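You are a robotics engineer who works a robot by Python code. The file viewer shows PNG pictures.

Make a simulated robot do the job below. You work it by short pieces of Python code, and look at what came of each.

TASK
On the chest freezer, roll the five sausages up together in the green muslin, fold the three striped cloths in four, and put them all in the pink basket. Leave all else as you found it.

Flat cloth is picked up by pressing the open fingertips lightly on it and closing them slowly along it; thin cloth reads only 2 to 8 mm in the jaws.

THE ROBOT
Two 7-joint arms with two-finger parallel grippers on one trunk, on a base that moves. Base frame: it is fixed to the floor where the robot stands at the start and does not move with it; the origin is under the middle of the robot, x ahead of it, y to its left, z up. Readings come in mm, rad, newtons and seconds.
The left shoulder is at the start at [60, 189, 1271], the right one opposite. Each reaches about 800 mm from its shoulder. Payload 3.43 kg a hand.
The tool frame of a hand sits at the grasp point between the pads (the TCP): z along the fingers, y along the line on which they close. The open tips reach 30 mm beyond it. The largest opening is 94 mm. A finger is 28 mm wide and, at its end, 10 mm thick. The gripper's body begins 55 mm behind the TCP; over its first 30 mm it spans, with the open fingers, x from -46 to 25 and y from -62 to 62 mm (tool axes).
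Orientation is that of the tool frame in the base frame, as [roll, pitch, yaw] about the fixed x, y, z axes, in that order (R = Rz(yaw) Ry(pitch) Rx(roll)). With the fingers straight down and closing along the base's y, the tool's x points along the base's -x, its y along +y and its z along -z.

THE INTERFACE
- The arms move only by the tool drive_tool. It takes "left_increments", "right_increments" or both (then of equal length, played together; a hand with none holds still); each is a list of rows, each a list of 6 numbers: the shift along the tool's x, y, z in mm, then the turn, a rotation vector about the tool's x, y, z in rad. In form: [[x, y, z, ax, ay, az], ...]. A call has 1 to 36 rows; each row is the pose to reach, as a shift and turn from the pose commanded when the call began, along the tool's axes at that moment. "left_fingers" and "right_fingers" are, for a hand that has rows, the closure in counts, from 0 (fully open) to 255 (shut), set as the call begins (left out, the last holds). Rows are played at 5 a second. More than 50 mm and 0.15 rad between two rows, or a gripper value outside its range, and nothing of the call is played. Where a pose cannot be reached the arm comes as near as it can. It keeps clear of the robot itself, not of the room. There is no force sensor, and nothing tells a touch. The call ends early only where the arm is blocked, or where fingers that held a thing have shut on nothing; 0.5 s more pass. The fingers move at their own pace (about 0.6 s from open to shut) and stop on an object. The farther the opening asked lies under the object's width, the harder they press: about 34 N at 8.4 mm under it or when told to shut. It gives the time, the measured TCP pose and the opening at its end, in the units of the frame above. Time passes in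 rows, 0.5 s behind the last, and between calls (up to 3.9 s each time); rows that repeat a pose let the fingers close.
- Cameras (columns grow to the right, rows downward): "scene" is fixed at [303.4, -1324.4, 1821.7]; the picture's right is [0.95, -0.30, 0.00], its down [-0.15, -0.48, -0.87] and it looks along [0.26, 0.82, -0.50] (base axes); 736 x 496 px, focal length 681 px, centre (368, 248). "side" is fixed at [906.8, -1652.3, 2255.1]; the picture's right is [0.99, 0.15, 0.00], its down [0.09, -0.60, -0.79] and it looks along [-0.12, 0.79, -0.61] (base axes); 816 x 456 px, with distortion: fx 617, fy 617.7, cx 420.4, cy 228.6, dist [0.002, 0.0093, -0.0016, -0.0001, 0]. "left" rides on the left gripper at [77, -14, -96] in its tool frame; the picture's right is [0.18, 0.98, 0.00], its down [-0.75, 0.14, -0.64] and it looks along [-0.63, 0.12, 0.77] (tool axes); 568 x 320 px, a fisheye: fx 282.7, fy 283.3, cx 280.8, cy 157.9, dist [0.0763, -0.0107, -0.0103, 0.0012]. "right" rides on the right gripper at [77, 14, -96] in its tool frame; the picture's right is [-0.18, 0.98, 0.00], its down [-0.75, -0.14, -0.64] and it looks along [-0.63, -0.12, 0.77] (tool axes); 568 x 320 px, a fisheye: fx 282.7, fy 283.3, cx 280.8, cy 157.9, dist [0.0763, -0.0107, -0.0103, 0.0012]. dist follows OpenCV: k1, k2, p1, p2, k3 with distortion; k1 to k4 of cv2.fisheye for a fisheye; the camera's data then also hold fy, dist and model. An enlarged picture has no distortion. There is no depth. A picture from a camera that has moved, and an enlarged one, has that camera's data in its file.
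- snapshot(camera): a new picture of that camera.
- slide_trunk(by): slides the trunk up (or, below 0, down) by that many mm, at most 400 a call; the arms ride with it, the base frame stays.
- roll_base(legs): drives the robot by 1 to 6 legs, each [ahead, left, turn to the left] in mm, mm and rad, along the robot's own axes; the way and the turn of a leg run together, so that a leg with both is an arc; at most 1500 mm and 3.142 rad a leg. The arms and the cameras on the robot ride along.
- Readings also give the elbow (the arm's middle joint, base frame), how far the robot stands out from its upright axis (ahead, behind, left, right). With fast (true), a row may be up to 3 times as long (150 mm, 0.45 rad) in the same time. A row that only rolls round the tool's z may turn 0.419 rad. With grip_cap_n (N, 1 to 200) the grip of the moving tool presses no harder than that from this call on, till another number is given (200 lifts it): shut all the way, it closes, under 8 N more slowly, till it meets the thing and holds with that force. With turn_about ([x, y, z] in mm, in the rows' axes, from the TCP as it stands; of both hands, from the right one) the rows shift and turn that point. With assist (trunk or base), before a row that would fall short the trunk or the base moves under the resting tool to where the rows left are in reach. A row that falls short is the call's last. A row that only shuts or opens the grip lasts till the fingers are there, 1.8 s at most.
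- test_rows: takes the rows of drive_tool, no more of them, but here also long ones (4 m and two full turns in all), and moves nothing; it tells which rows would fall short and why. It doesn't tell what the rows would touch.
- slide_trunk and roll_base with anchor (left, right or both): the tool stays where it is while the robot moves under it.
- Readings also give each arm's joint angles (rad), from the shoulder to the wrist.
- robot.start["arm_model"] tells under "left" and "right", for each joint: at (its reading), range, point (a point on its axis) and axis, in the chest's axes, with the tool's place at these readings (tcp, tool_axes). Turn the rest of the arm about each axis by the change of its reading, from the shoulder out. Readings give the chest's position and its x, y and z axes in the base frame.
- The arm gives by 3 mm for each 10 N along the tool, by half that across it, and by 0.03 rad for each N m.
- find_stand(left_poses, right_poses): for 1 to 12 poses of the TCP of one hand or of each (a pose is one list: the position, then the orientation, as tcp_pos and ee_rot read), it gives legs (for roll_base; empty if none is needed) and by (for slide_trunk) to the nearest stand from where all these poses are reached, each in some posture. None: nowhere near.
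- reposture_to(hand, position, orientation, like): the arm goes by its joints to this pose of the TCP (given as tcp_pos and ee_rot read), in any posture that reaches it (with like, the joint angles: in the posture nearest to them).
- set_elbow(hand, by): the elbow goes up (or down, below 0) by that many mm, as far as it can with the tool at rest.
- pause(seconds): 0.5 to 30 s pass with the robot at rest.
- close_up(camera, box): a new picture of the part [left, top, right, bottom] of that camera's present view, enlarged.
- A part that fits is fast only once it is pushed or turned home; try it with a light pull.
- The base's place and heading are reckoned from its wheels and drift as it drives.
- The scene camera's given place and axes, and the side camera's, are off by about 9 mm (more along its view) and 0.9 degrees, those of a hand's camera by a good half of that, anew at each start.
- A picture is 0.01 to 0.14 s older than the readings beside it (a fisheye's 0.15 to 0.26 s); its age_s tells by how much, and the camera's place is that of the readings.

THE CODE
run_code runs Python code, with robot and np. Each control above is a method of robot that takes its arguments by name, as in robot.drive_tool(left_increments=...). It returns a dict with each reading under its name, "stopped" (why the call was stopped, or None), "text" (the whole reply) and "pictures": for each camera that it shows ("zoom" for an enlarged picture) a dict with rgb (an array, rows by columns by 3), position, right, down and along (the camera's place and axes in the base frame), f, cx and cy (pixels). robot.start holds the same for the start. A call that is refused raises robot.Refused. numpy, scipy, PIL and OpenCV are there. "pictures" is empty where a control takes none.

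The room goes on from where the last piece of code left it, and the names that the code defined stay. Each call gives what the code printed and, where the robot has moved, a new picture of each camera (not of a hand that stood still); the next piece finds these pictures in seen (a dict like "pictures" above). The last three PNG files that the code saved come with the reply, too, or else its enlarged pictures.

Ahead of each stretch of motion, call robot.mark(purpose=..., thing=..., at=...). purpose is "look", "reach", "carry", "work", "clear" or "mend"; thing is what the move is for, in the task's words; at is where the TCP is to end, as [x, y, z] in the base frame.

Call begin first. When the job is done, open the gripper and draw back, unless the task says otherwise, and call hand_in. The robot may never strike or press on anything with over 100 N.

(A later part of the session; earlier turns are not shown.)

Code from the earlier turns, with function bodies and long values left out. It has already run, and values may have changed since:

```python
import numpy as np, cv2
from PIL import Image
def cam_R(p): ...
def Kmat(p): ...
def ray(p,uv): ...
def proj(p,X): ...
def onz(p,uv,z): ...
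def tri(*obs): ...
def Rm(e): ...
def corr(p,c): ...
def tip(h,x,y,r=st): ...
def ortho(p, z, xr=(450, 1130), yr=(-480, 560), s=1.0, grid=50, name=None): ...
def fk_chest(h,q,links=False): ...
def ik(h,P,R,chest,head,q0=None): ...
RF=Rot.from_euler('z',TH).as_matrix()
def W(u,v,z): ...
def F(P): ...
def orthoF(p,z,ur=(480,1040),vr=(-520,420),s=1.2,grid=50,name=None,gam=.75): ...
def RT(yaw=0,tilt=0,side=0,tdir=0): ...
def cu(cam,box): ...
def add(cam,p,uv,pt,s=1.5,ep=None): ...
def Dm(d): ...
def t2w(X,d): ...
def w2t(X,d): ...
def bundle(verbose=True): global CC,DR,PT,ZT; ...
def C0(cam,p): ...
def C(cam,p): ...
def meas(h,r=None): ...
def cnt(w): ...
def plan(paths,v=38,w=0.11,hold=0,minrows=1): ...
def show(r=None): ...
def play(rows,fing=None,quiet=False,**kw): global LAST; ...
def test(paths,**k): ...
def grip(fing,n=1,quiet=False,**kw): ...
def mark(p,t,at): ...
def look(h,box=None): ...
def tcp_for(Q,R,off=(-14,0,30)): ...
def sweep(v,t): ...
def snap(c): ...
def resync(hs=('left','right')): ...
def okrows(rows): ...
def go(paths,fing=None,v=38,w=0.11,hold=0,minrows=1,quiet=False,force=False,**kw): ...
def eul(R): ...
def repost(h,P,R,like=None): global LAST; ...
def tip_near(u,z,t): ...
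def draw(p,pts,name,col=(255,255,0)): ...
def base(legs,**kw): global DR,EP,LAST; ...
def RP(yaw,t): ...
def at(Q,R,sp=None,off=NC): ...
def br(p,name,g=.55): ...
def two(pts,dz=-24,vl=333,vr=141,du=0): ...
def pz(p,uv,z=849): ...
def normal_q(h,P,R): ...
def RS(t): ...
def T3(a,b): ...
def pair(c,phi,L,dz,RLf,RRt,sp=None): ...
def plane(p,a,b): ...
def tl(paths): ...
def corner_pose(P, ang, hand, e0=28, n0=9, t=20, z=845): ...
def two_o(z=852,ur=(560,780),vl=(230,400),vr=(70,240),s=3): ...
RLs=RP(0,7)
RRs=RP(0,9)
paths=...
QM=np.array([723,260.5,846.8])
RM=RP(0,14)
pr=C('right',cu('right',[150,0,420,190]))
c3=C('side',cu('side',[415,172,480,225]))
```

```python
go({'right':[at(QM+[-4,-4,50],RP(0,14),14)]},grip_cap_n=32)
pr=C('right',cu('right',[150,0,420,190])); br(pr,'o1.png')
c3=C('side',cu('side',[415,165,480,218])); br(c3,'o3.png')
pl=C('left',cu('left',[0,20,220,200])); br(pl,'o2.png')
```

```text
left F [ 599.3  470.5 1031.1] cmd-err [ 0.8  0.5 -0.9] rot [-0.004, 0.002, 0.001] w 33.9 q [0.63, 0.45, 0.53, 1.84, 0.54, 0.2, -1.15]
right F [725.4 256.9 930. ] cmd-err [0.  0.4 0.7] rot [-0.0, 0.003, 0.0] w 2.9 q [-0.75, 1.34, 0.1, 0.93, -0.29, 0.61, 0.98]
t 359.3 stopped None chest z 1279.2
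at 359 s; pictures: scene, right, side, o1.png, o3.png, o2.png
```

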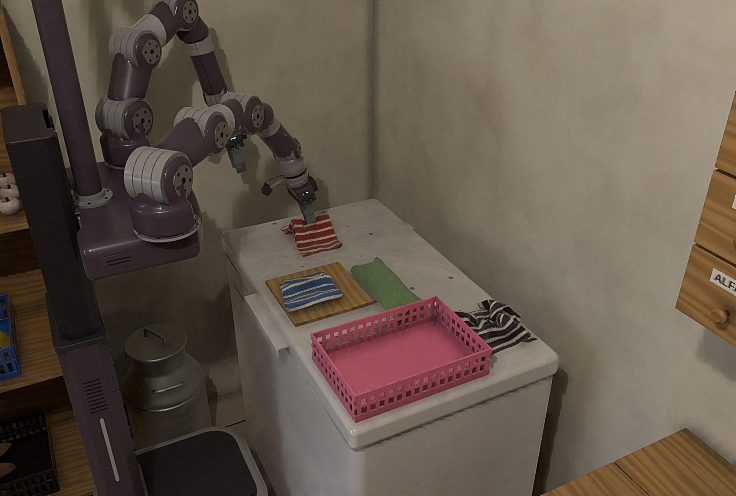

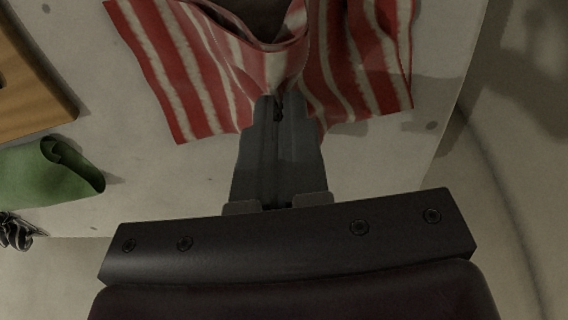

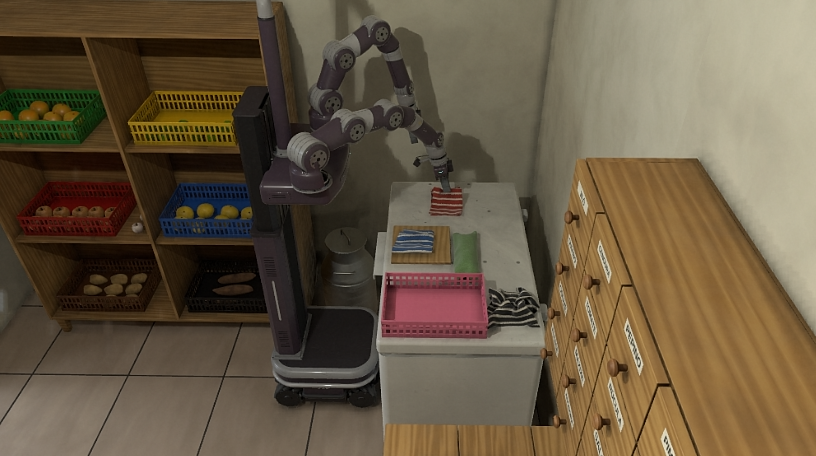

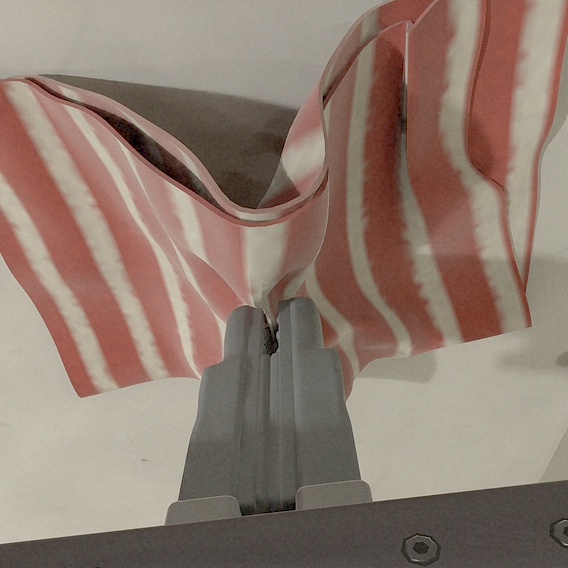

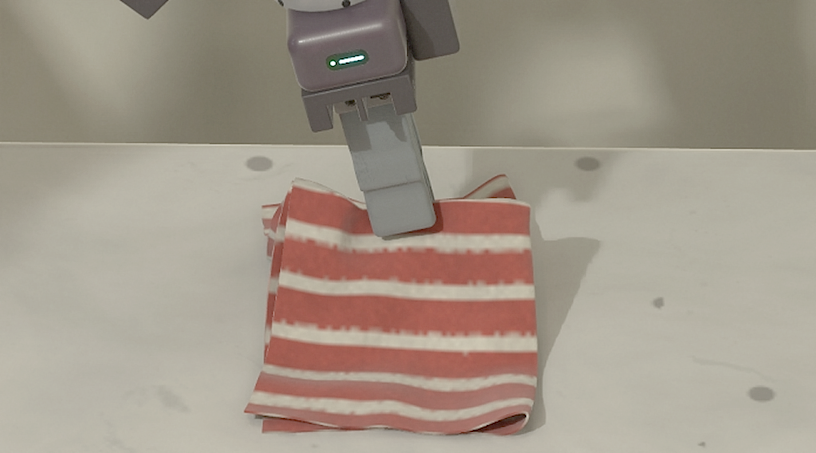

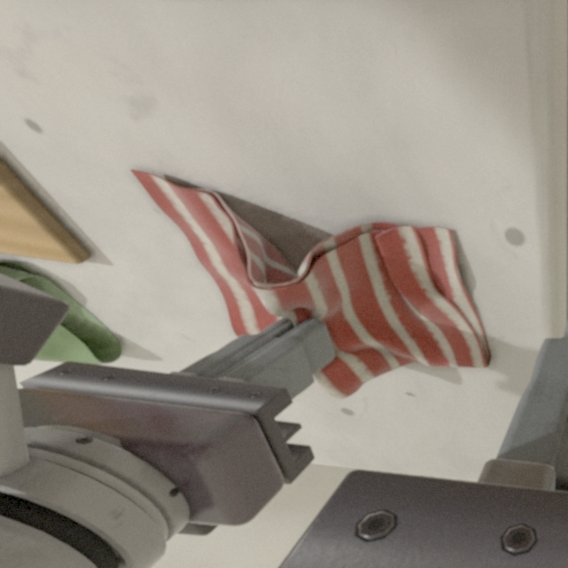

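```python
path=[(np.array([715,240,1000.]),RP(0,14),20),(np.array([700,170,1062.]),RT(-12,12,tdir=10),28),(np.array([695,-20,1068.]),RT(-55,4),32),(np.array([712,-150,1058.]),RT(-86,0),26),(np.array([716,-176,1035.]),RT(-90,0),14)]
mark('work','red striped cloth',path[-1][0])
go({'right':path},w=0.1,hold=2)
pr=C('right',cu('right',[130,0,430,200])); br(pr,'o1.png')
c2=C('scene',cu('scene',[310,230,430,330])); br(c2,'o2.png')
c3=C('side',cu('side',[405,215,495,290])); br(c3,'o3.png')
```

```text
left F [ 599.   469.9 1031.6] cmd-err [ 0.5 -0.1 -0.4] rot [-0.004, 0.002, 0.001] w 33.9 q [0.63, 0.45, 0.53, 1.84, 0.54, 0.2, -1.15]
right F [ 715.8 -176.7 1035.9] cmd-err [-0.2 -0.7  0.9] rot [-0.003, -0.002, 0.002] w 2.9 q [0.16, 0.71, 0.31, 1.56, -0.0, 0.56, 1.41]
t 364.6 stopped None chest z 1279.3
at 365 s; pictures: scene, right, side, o1.png, o2.png, o3.png
```

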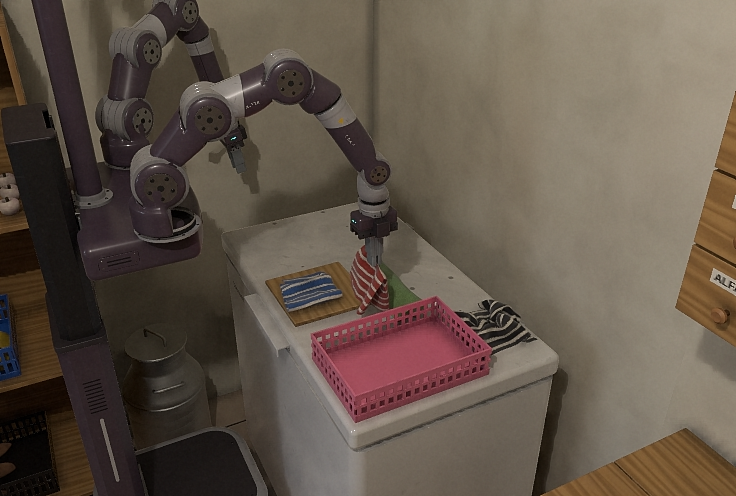

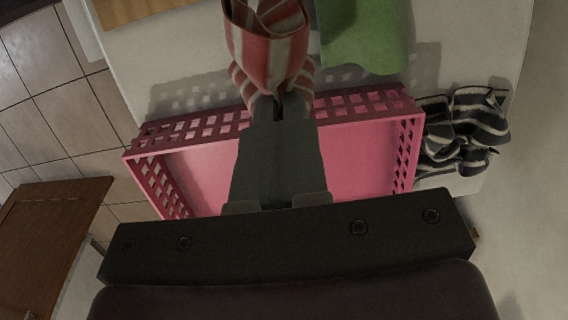

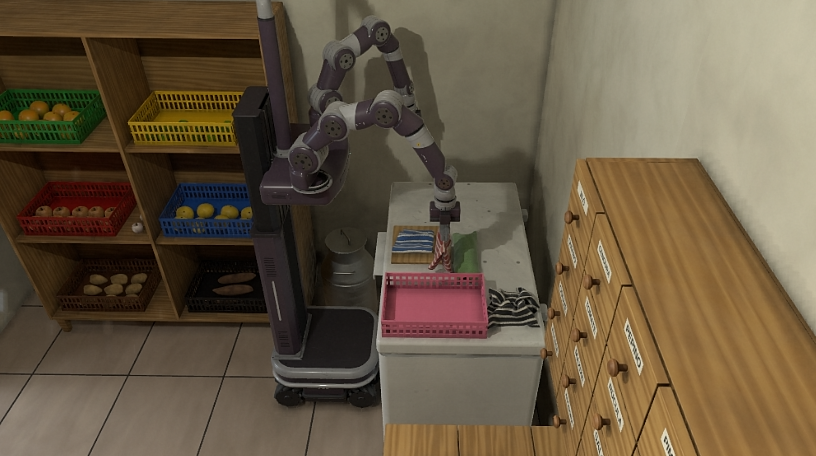

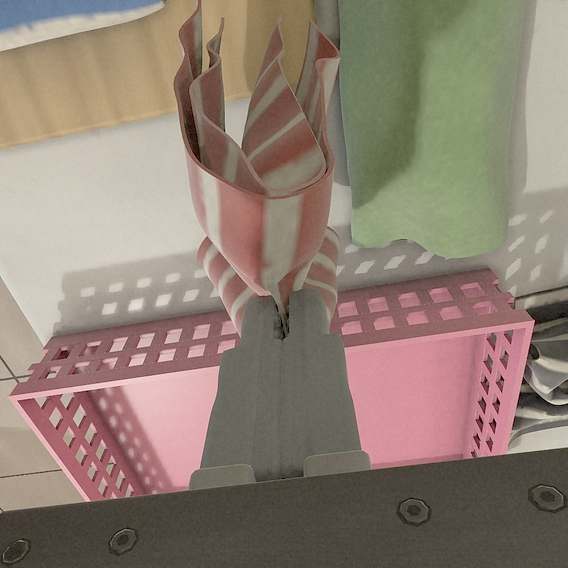

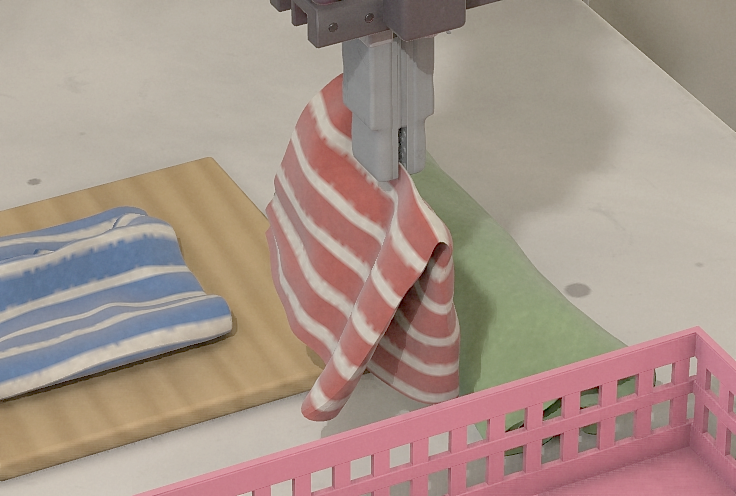

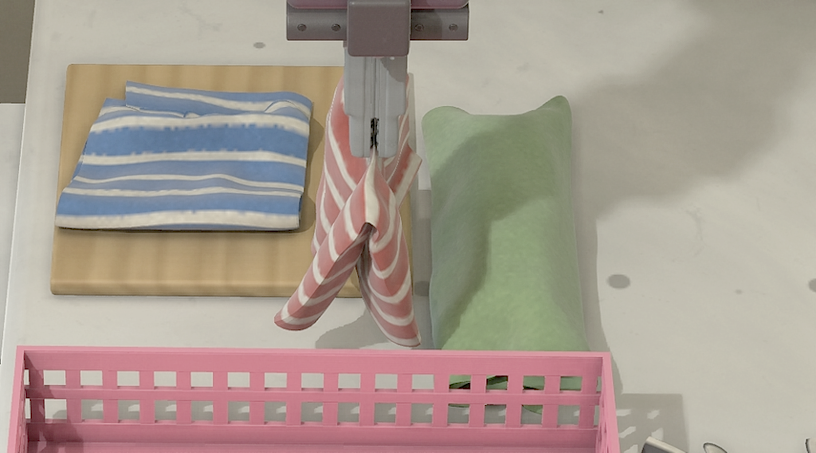

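```python
show()
pr=C('right',cu('right',[180,0,380,130])); br(pr,'o1.png')
c2=C('scene',cu('scene',[310,230,430,330])); br(c2,'o2.png')
c3=C('side',cu('side',[405,215,495,290])); br(c3,'o3.png')
print('near fold corner',T3((c2,(312,419)),(c3,(285,329))))
print('far fold corner',T3((c2,(450,400)),(c3,(412,346))))
print('spine end',T3((c2,(442,243)),(c3,(369,224))))
```

```text
left F [ 599.   469.9 1031.6] cmd-err [ 0.5 -0.1 -0.4] rot [-0.004, 0.002, 0.001] w 33.9 q [0.63, 0.45, 0.53, 1.84, 0.54, 0.2, -1.15]
right F [ 715.8 -176.7 1035.9] cmd-err [-0.2 -0.7  0.9] rot [-0.003, -0.002, 0.002] w 2.9 q [0.16, 0.71, 0.31, 1.56, -0.0, 0.56, 1.41]
t 364.6 stopped None chest z 1279.3
near fold corner (array([ 667.1, -190.4,  881.7]), [0.8, 0.8])
far fold corner (array([ 737.9, -194.9,  873.1]), [0.2, 0.2])
spine end (array([ 710.7, -234.4,  993.7]), [0.1, 0.1])
at 366 s; pictures: o1.png, o2.png, o3.png
```

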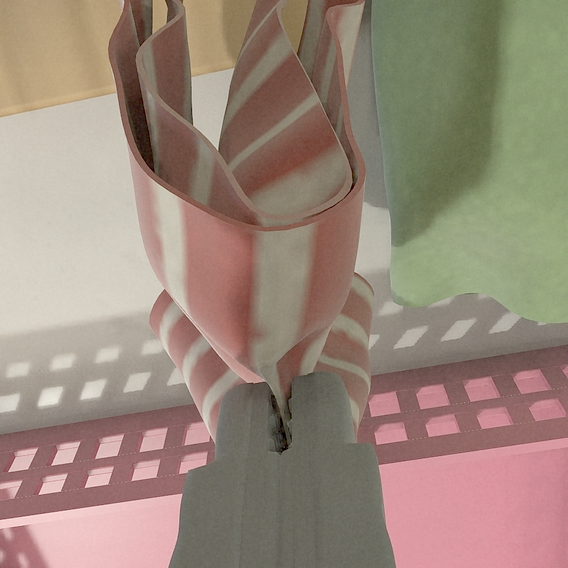

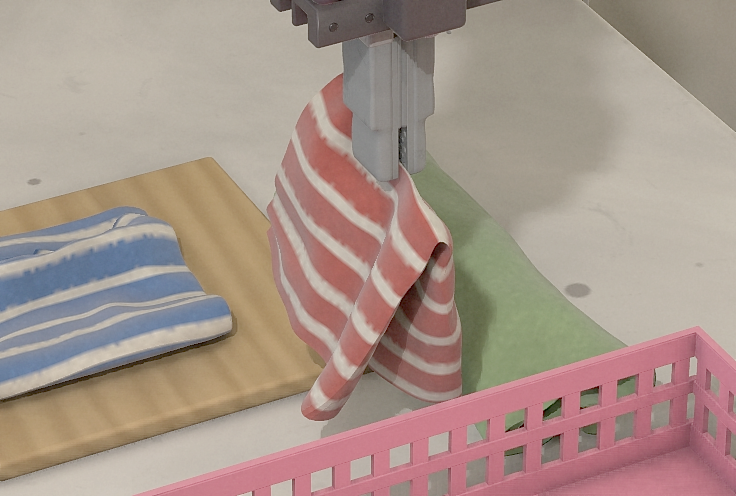

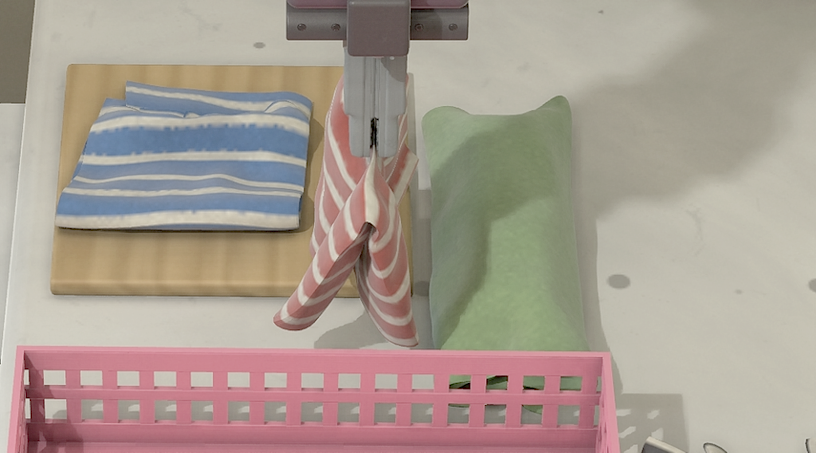

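```python
RLay=RT(-90,20.5,tdir=-119)
path=[(np.array([655,-170,1032.]),RT(-90,12,tdir=-115),20),(np.array([606,-166,1008.]),RLay,16)]
rest=[(np.array([618,-166,988.]),RLay,12),(np.array([655,-166,968.]),RLay,18),(np.array([695,-166,932.]),RLay,20),(np.array([726,-166,897.]),RLay,18)]
test({'right':path+rest})
mark('work','red striped cloth',rest[-1][0])
go({'right':path},hold=1)
pr=C('right',cu('right',[130,0,430,200])); br(pr,'o1.png')
c2=C('scene',cu('scene',[270,240,390,345])); br(c2,'o2.png')
c3=C('side',cu('side',[375,215,465,290])); br(c3,'o3.png')
```

```text
18 rows: every row is in reach
left F [ 599.1  470.  1031.4] cmd-err [ 0.5 -0.  -0.6] rot [-0.004, 0.002, 0.001] w 33.9 q [0.63, 0.44, 0.58, 1.81, 0.53, 0.21, -1.14]
right F [ 606.3 -166.8 1008.4] cmd-err [ 0.3 -0.8  0.4] rot [0.002, 0.002, 0.0] w 2.9 q [-0.0, 0.61, 0.48, 1.78, -0.64, 0.53, 2.17]
t 367.9 stopped None chest z 1281.7
at 368 s; pictures: scene, right, side, o1.png, o2.png, o3.png
```

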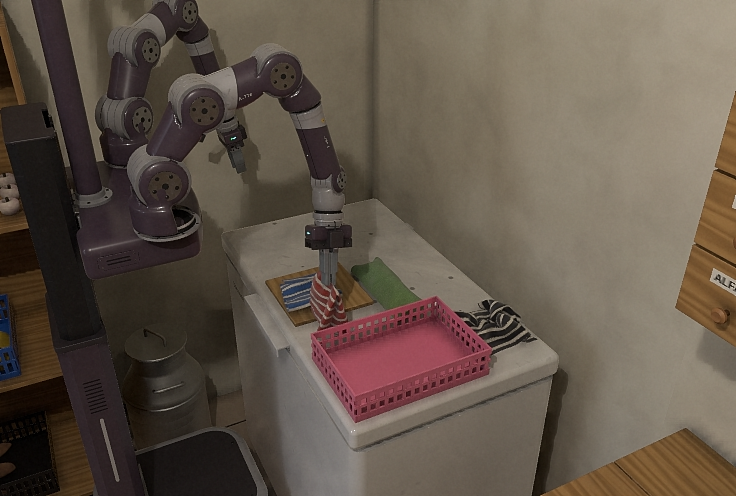

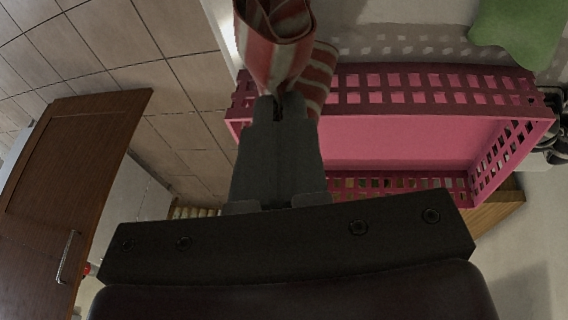

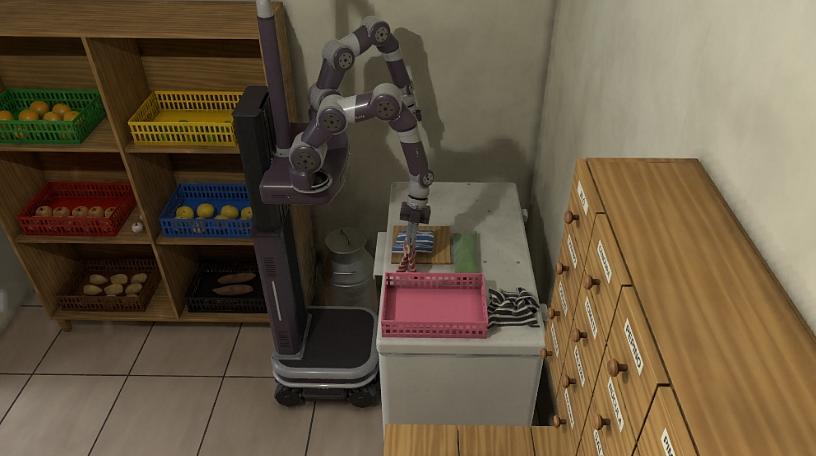

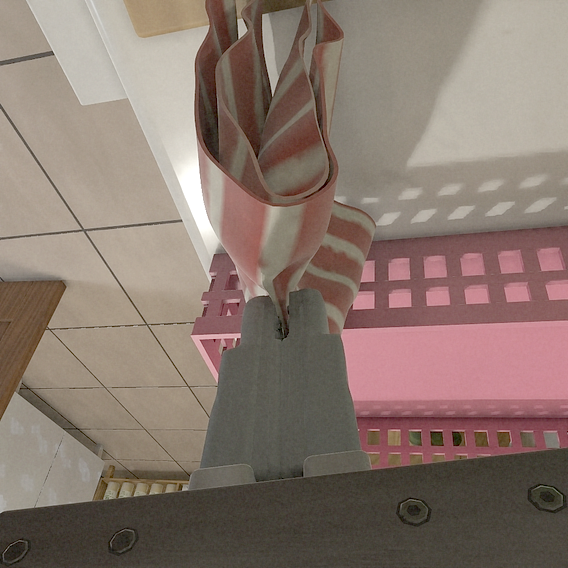

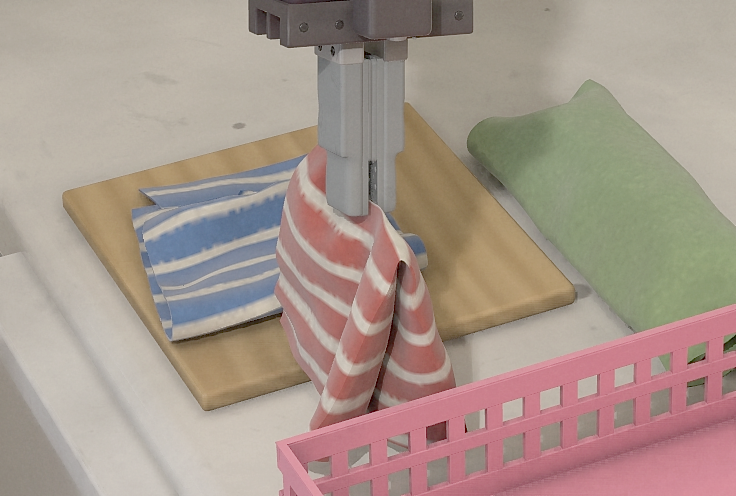

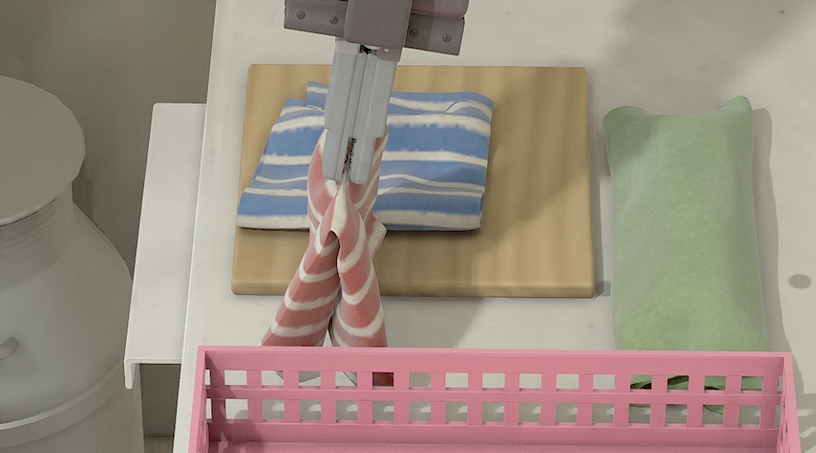

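```python
rest=[(np.array([620,-166,992.]),RLay,12),(np.array([660,-166,978.]),RLay,18),(np.array([700,-166,942.]),RLay,20),(np.array([730,-166,900.]),RLay,18)]
go({'right':rest})
pr=C('right',cu('right',[60,0,400,200])); br(pr,'o1.png')
c2=C('scene',cu('scene',[290,260,410,345])); br(c2,'o2.png')
c3=C('side',cu('side',[385,230,475,290])); br(c3,'o3.png')
```

```text
left F [ 599.1  470.  1031.6] cmd-err [ 0.5 -0.  -0.4] rot [-0.004, 0.002, 0.001] w 33.9 q [0.63, 0.44, 0.58, 1.81, 0.53, 0.21, -1.15]
right F [ 730.2 -166.5  900.2] cmd-err [ 0.2 -0.5  0.2] rot [0.0, -0.002, 0.003] w 2.9 q [-0.0, 1.23, 0.27, 1.13, -0.46, 0.75, 1.95]
t 371.2 stopped None chest z 1281.7
at 371 s; pictures: scene, right, side, o1.png, o2.png, o3.png
```

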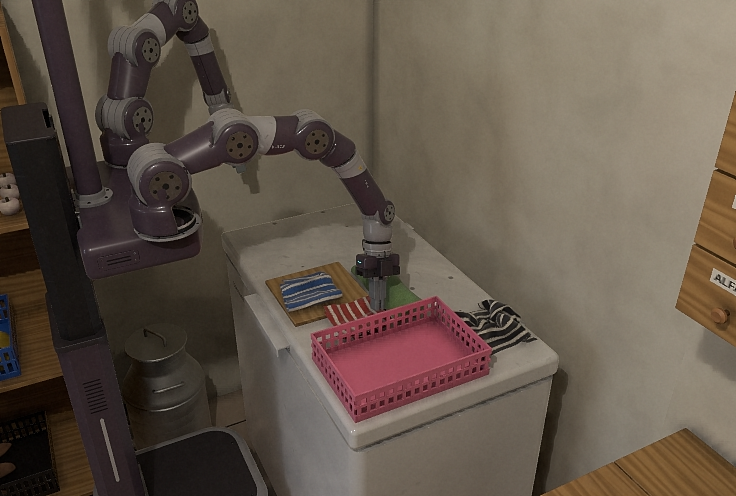

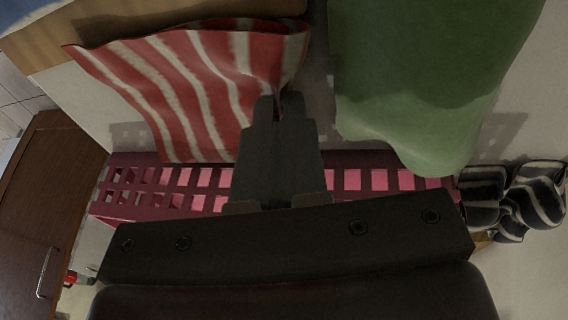

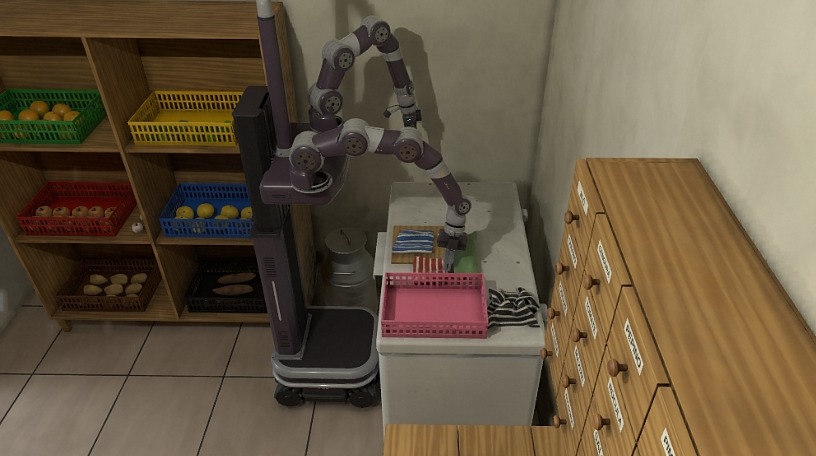

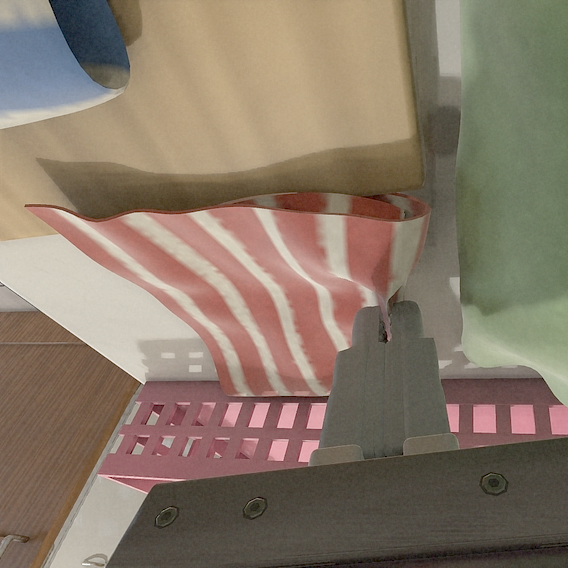

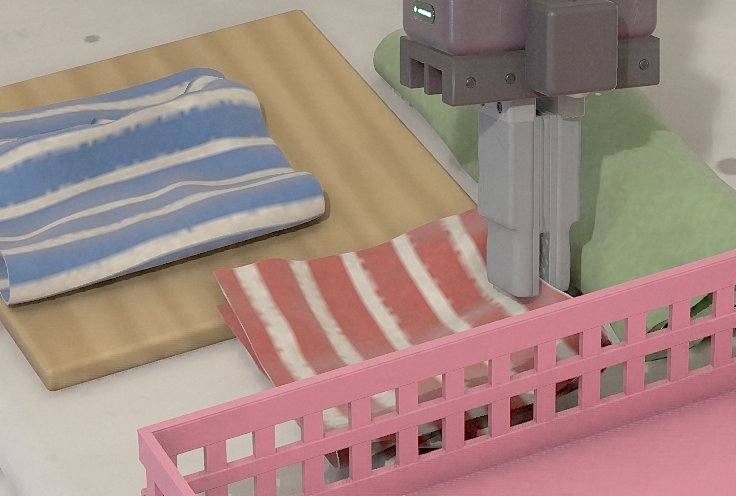

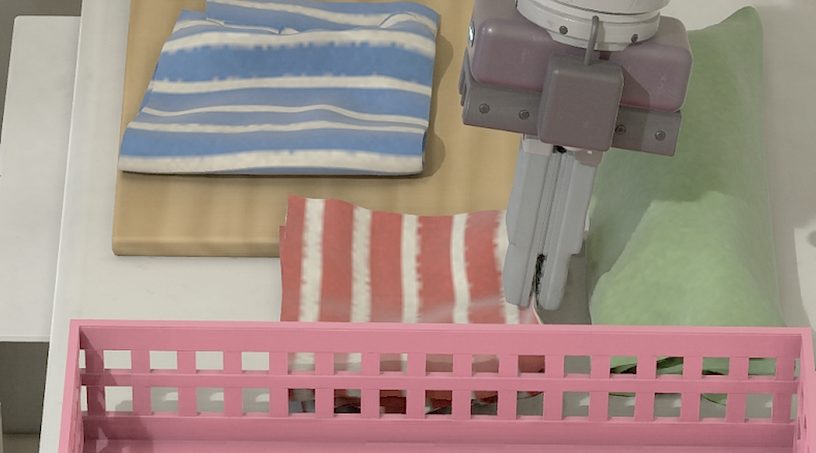

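```python
c2=C('scene',cu('scene',[445,285,555,362])); br(c2,'o2.png',0.45)
c3=C('side',cu('side',[475,280,555,335])); br(c3,'o3.png',0.45)
orthoF(c3,852,ur=(830,1030),vr=(-450,-220),s=4,grid=20,name='o1.png',gam=0.5)
```

```text
at 371 s; pictures: o2.png, o3.png, o1.png
```

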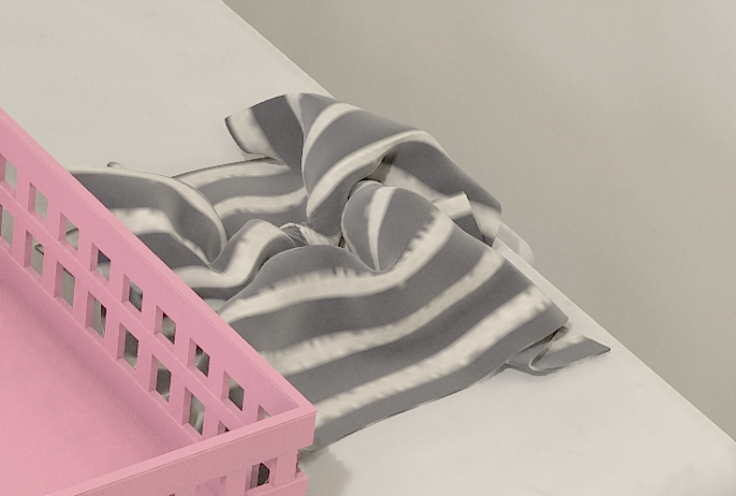

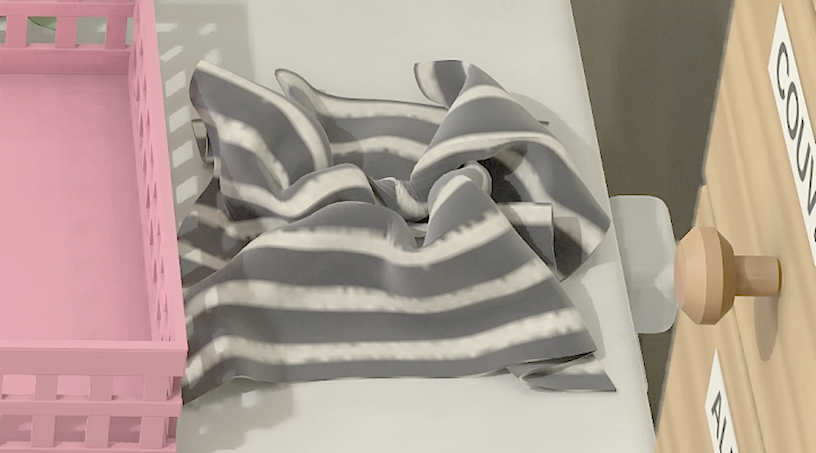

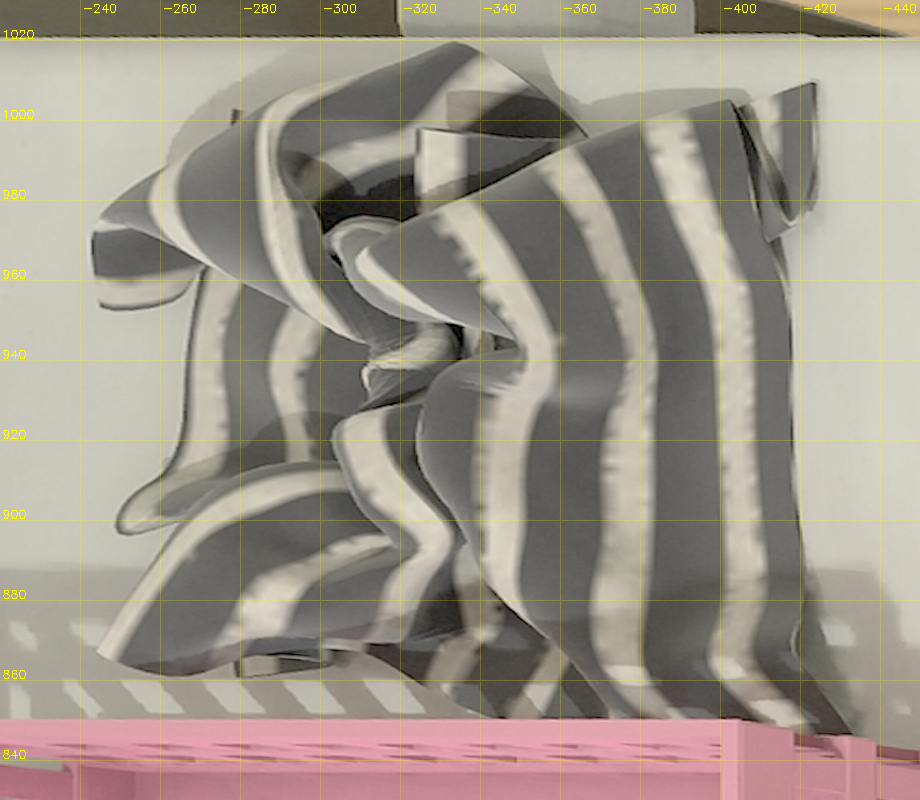

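```python
pts_={'loop top':((225,119),(416,63)),'loop bottom':((243,152),(428,100)),'loop/arch join':((300,94),(470,63)),'arch mid':((335,104),(490,86)),'arch low':((308,215),(411,182)),
'far fold':((500,208),(609,222)),'small loop':((110,163),(279,71)),'hump':((372,186),(462,170)),'hump2':((310,247),(350,202)),'Dcorner':((610,350),(616,390)),'hem a':((505,366),(507,368)),'stripe flap':((466,195),(550,204))}
for k_,(a_,b_) in pts_.items(): print(k_,T3((c2,a_),(c3,b_)))
print(robot.start['arm_model']['right']['range'])
```

```text
loop top (array([ 950. , -265.1,  870.6]), [0.1, 0.1])
loop bottom (array([ 955.3, -271.4,  857.2]), [0.4, 0.4])
loop/arch join (array([ 967.1, -285.7,  889.7]), [0.4, 0.4])
arch mid (array([ 973.1, -299.3,  891.1]), [0.2, 0.2])
arch low (array([ 940.8, -331.3,  871.3]), [1.2, 1.2])
far fold (array([1016.7, -345.1,  861. ]), [1.2, 1.2])
small loop (array([ 894.9, -270.9,  871.5]), [0.3, 0.3])
hump (array([ 957.5, -343.5,  888.1]), [0.0, 0.0])
hump2 (array([ 911.8, -368.1,  893.6]), [0.7, 0.7])
Dcorner (array([1010.7, -418.8,  847.5]), [0.1, 0.1])
hem a (array([ 970.7, -410. ,  848.9]), [0.3, 0.3])
stripe flap (array([ 990.2, -356.1,  882.1]), [0.5, 0.5])
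[[-2.25147, 2.25147], [-0.31416, 2.70526], [-0.45379, 1.65806], [0.03491, 2.56563], [-2.86234, 2.86234], [-2.00713, 0.95993], [-3.00197, 3.00197]]
at 371 s; pictures: none, as the robot has not moved
```

```python
RK=RT(-55,40,tdir=-25); Mk=RF.T@RK; print(np.round(Mk,2))
G=np.array([968,-290,886.]); zt=Mk[:,2]
tcpG=G-zt*18
def parts(P,R):
    M=RF.T@R
    for nm,o in {'tip':(0,0,30),'cam':(77,14,-96),'body+x':(25,0,-55),'body+x-y':(25,-62,-55),'body+x+y':(25,62,-55),'body-x-y':(-46,-62,-55),'body-x+y':(-46,62,-55)}.items(): print(nm,np.round(P+M@np.array(o)))
parts(tcpG,RK)
path=[(np.array([730,-166,902.]),RLay,3),(np.array([733,-166,950.]),RLay,20),(np.array([790,-195,1010.]),RT(-72,26,tdir=-50)),(tcpG-zt*75+[0,0,15],RK)]
test({'right':path+[(tcpG,RK)]},w=0.13)
```

```text
[[-0.4  0.7  0.6]
 [ 0.7  0.6 -0.3]
 [-0.6  0.3 -0.8]]
tip [ 975. -293.  877.]
cam [ 882. -194.  935.]
body+x [ 916. -252.  928.]
body+x-y [ 872. -290.  908.]
body+x+y [ 960. -213.  948.]
body-x-y [ 899. -343.  948.]
body-x+y [ 988. -265.  987.]
17 rows: right hand would fall short: row 17 (row 17: the arm is stretched; short by 15.0 mm and 0.0 rad; the last pose is in reach with the trunk moved by -50.0 mm; with assist the robot looks for a place from which the rows are in reach)
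at 371 s; pictures: scene, side
```

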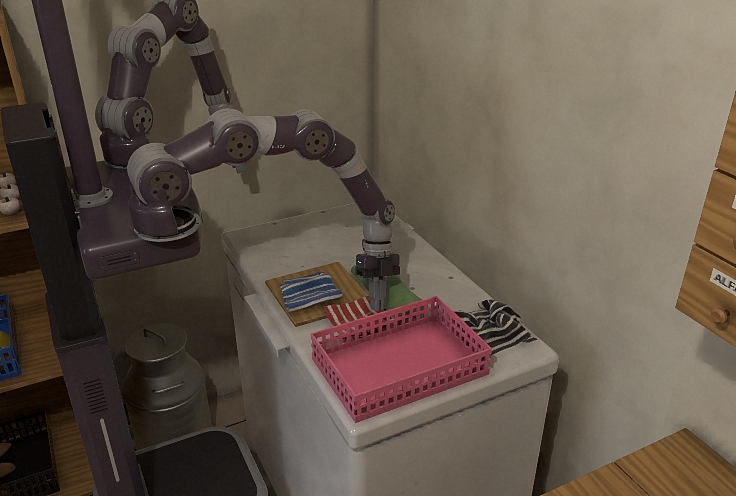

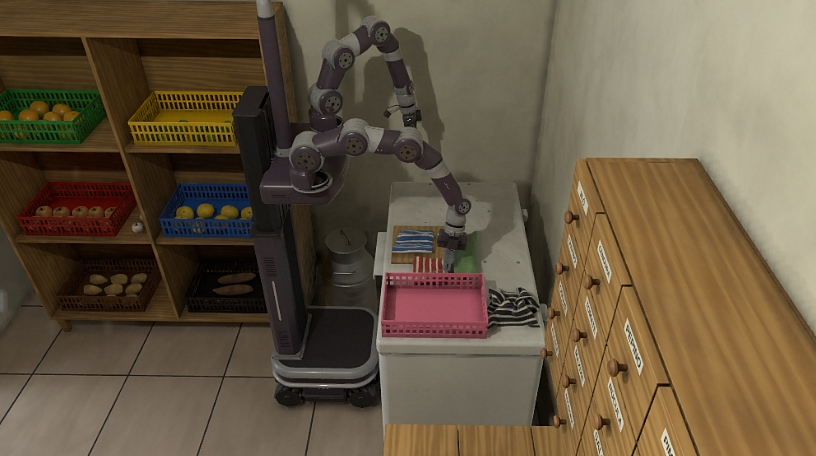

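```python
RK=RT(-55,44,tdir=-25); Mk=RF.T@RK; zt=Mk[:,2]; tcpG=G-zt*18
mark('clear','red striped cloth',[733,-166,950])
go({'right':[(np.array([730,-166,899.]),RLay,2),(np.array([733,-163,952.]),RLay,18)]},fing={'right':24},quiet=True)
mark('reach','black striped cloth',tcpG)
go({'right':[(np.array([800,-195,1005.]),RT(-72,27,tdir=-50)),(tcpG-zt*70+[0,0,18],RK,26)]},fing={'right':40},w=0.13)
pr=C('right',cu('right',[120,0,440,240])); br(pr,'o1.png',0.45)
c2=C('scene',cu('scene',[290,260,410,345])); br(c2,'o2.png')
```

```text
left F [ 599.1  469.7 1031.7] cmd-err [ 0.5 -0.3 -0.3] rot [-0.004, 0.002, 0.001] w 33.9 q [0.63, 0.46, 0.53, 1.84, 0.55, 0.2, -1.16]
right F [ 912.8 -264.7  967.9] cmd-err [ 0.2 -0.5  0.6] rot [0.0, 0.007, -0.002] w 40.0 q [0.19, 1.13, 0.55, 0.73, -1.67, 0.17, 2.37]
t 375.5 stopped None chest z 1279.7
at 376 s; pictures: scene, right, side, o1.png, o2.png
```

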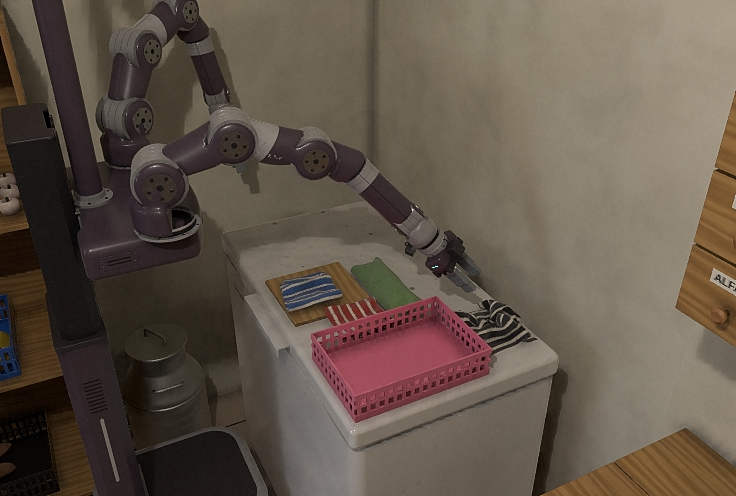

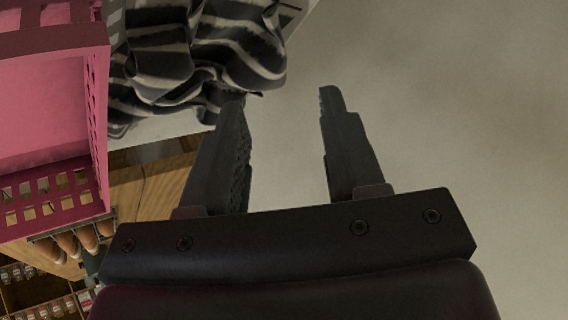

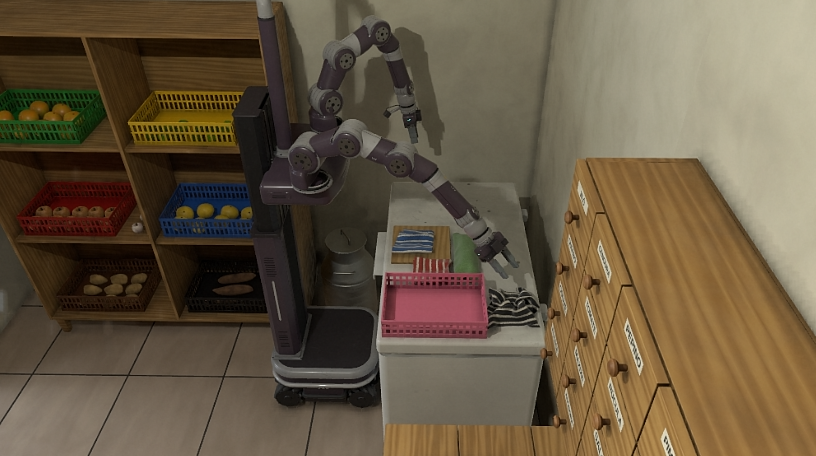

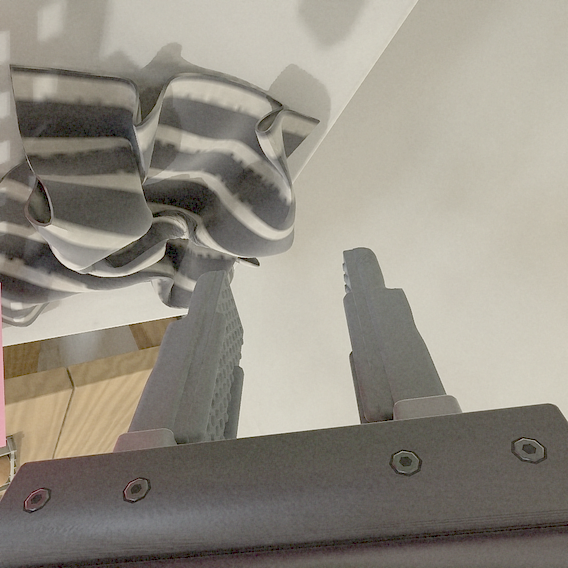

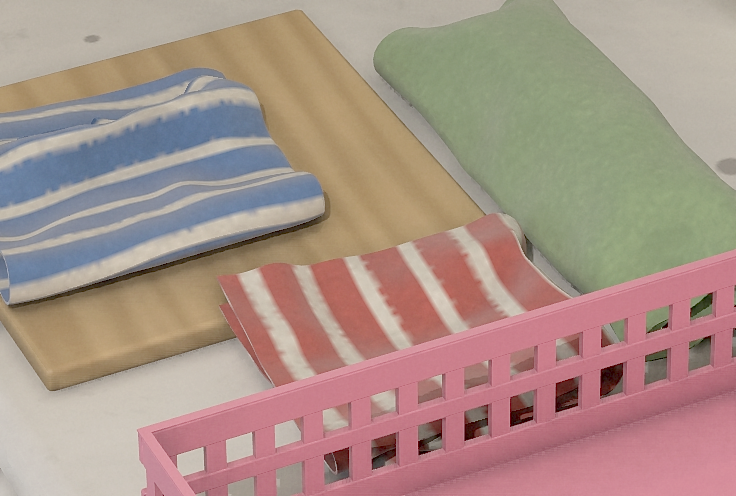

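```python
pr=C('right',cu('right',[185,0,315,110])); br(pr,'o1.png',0.42)
pr2=C('right',cu('right',[90,0,220,130])); br(pr2,'o2.png',0.42)
c3=C('side',cu('side',[475,280,555,335])); c2=C('scene',cu('scene',[445,285,555,362]))
def mk(p,pts,name,g=0.42):
    im=(np.clip(p['rgb']/255.,0,1)**g*255).astype(np.uint8).copy()
    for i,X in enumerate(pts):
        uv=np.ravel(proj(p,np.array([W(*X)])))[:2]
        cv2.circle(im,(int(uv[0]),int(uv[1])),4,(255,0,0),1); cv2.putText(im,str(i),(int(uv[0])+5,int(uv[1])),0,0.5,(255,0,0),1)
    Image.fromarray(im).save(name)
mk(pr,[(950,-265,870.6),(955.3,-271.4,857),(967,-285.7,889.7),(973,-299.3,891),(940.8,-331,871),(894.9,-270.9,871.5),(1002,-278,849),(1016.7,-345,861),(957.5,-343.5,888)],'o1.png')
```

```text
at 376 s; pictures: o2.png, o1.png
```

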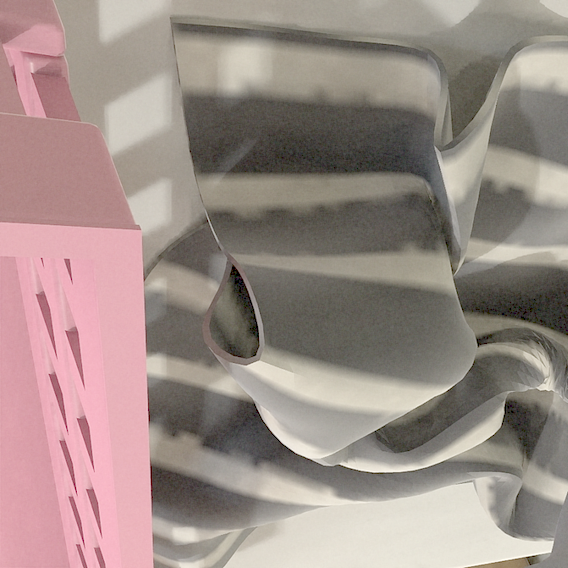

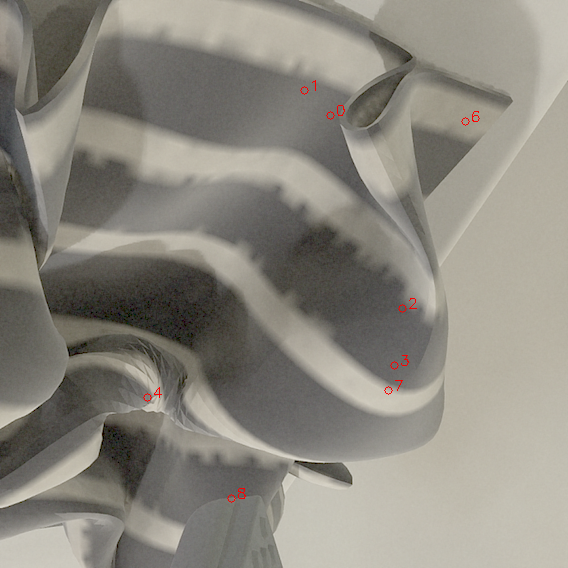

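```python
print('apex',T3((c2,(225,119)),(pr,(352,126))),T3((c3,(416,63)),(pr,(352,126))))
print('base',pz(pr,(412,62),850),'C',pz(pr,(512,98),849), 'ridge',T3((c3,(470,63)),(pr,(436,300))))
for yaw_,t_,d_ in [(-42,45,-27),(-45,47,-28),(-45,49,-30),(-48,46,-24)]:
    RK2=RT(yaw_,t_,tdir=d_); M=RF.T@RK2; tipc=np.array([968,-286,870.]); P=tipc-M[:,2]*30
    print(yaw_,t_,d_,'y',np.round(M[:,1],2),'low',np.round(tipc+M@[14,-27,0]),'cam',np.round(P+M@[77,14,-96]),'body',np.round(P+M@[25,-62,-55]),np.round(P+M@[25,-62,-85]),np.round(P+M@[25,-62,-115]))
    tl({'right':[(P-M[:,2]*40,RK2),(P,RK2)]})
```

```text
apex (array([ 951.6, -264.7,  871.5]), [1.9, 1.9]) (array([ 951.3, -265. ,  872.1]), [1.8, 1.8])
base [ 980.6 -267.5  850. ] C [1010.1 -271.4  849. ] ridge (array([ 969.4, -282.7,  889.9]), [2.7, 2.7])
-42 45 -27 y [0.6 0.8 0.2] low [ 945. -299.  855.] cam [ 859. -193.  909.] body [ 865. -293.  902.] [ 846. -284.  923.] [ 827. -274.  944.]
every row is in reach
-45 47 -28 y [0.6 0.8 0.2] low [ 945. -298.  854.] cam [ 862. -189.  905.] body [ 863. -289.  897.] [ 844. -279.  918.] [ 825. -269.  938.]
every row is in reach
-45 49 -30 y [0.6 0.8 0.2] low [ 945. -299.  855.] cam [ 862. -186.  899.] body [ 863. -287.  895.] [ 843. -276.  915.] [ 824. -264.  935.]
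every row is in reach
-48 46 -24 y [0.6 0.7 0.3] low [ 945. -297.  853.] cam [ 862. -191.  911.] body [ 863. -290.  894.] [ 843. -281.  915.] [ 823. -272.  936.]
every row is in reach
at 376 s; pictures: scene, side
```

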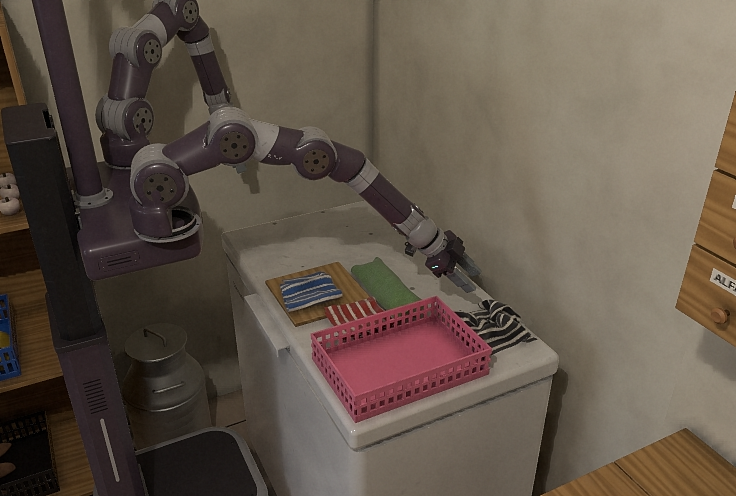

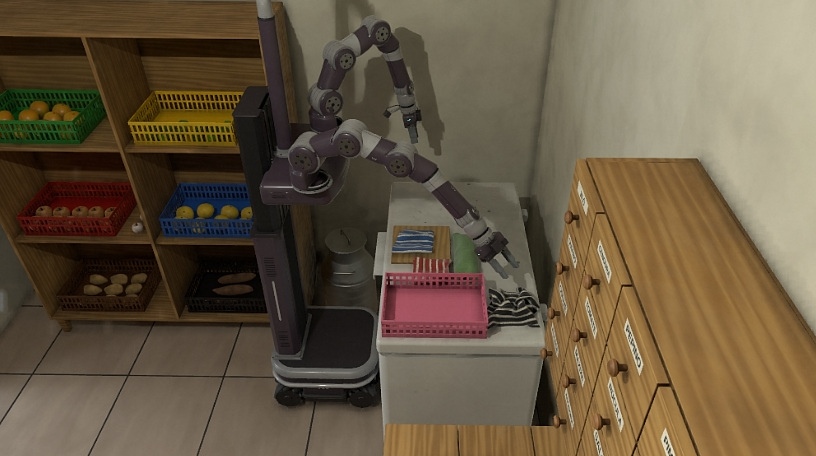

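```python
print('rim',T3((C('scene',seen['scene']),(437,297)),(C('side',seen['side']),(485,274))))
for yaw_,t_,d_,tc in [(-36,42,-24,(965,-284,871)),(-34,41,-22,(964,-283,871)),(-32,40,-22,(963,-282,871)),(-36,43,-30,(964,-283,871)),(-34,38,-24,(964,-283,871))]:
    RK2=RT(yaw_,t_,tdir=d_); M=RF.T@RK2; tipc=np.array(tc,float); P=tipc-M[:,2]*30
    print(yaw_,t_,d_,'y',np.round(M[:,1],2),'low',np.round(tipc+M@[14,-27,0]),'cam',np.round(P+M@[77,14,-96]),'body',np.round(P+M@[25,-62,-55]),np.round(P+M@[25,-62,-85]),np.round(P+M@[25,-62,-115]))
    tl({'right':[(P-M[:,2]*40,RK2),(P,RK2)]})
```

```text
rim (array([ 848.2, -239.3,  905.8]), [0.4, 0.4])
-36 42 -24 y [0.5 0.8 0.1] low [ 942. -300.  858.] cam [ 851. -201.  916.] body [ 865. -300.  909.] [ 847. -292.  931.] [ 828. -284.  954.]
every row is in reach
-34 41 -22 y [0.5 0.8 0.1] low [ 942. -299.  858.] cam [ 848. -204.  919.] body [ 865. -303.  911.] [ 847. -296.  933.] [ 829. -288.  956.]
every row is in reach
-32 40 -22 y [0.5 0.9 0.1] low [ 941. -299.  859.] cam [ 846. -205.  920.] body [ 866. -304.  913.] [ 848. -297.  936.] [ 830. -290.  959.]
every row is in reach
-36 43 -30 y [0.6 0.8 0.1] low [ 941. -299.  860.] cam [ 853. -194.  912.] body [ 864. -294.  912.] [ 847. -283.  934.] [ 829. -273.  956.]
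every row is in reach
-34 38 -24 y [0.5 0.8 0.1] low [ 941. -299.  860.] cam [ 851. -203.  925.] body [ 868. -302.  916.] [ 851. -295.  940.] [ 834. -287.  963.]
right hand would fall short: row 2 (row 2: the arm is stretched; short by 5.0 mm and 0.0 rad; the last pose is in reach with the trunk moved by -50.0 mm; with assist the robot looks for a place from which the rows are in reach)
at 376 s; pictures: scene, side
```

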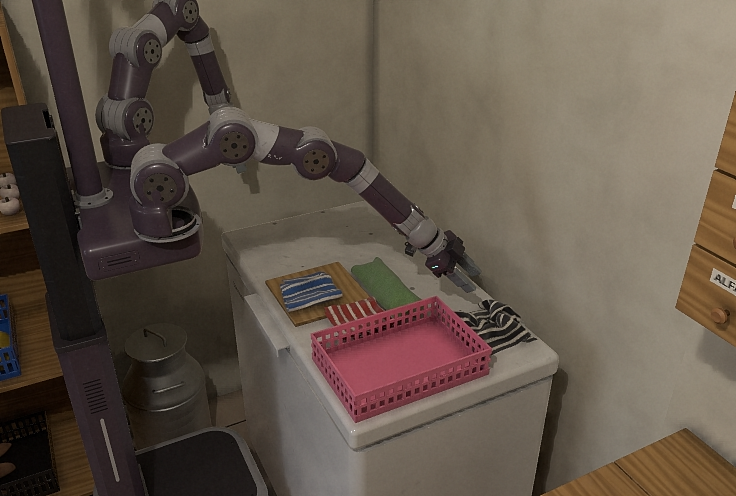

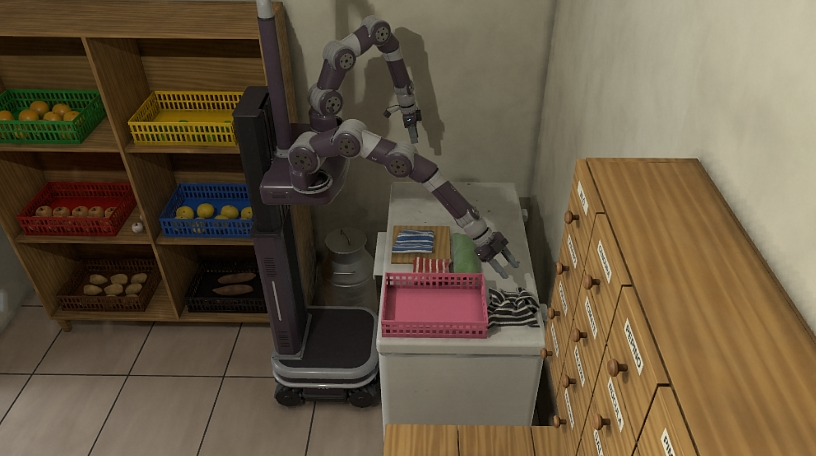

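```python
a2=C('scene',cu('scene',[405,280,465,320])); br(a2,'o2.png')
a3=C('side',cu('side',[460,258,510,288])); br(a3,'o3.png')
```

```text
at 376 s; pictures: o2.png, o3.png
```

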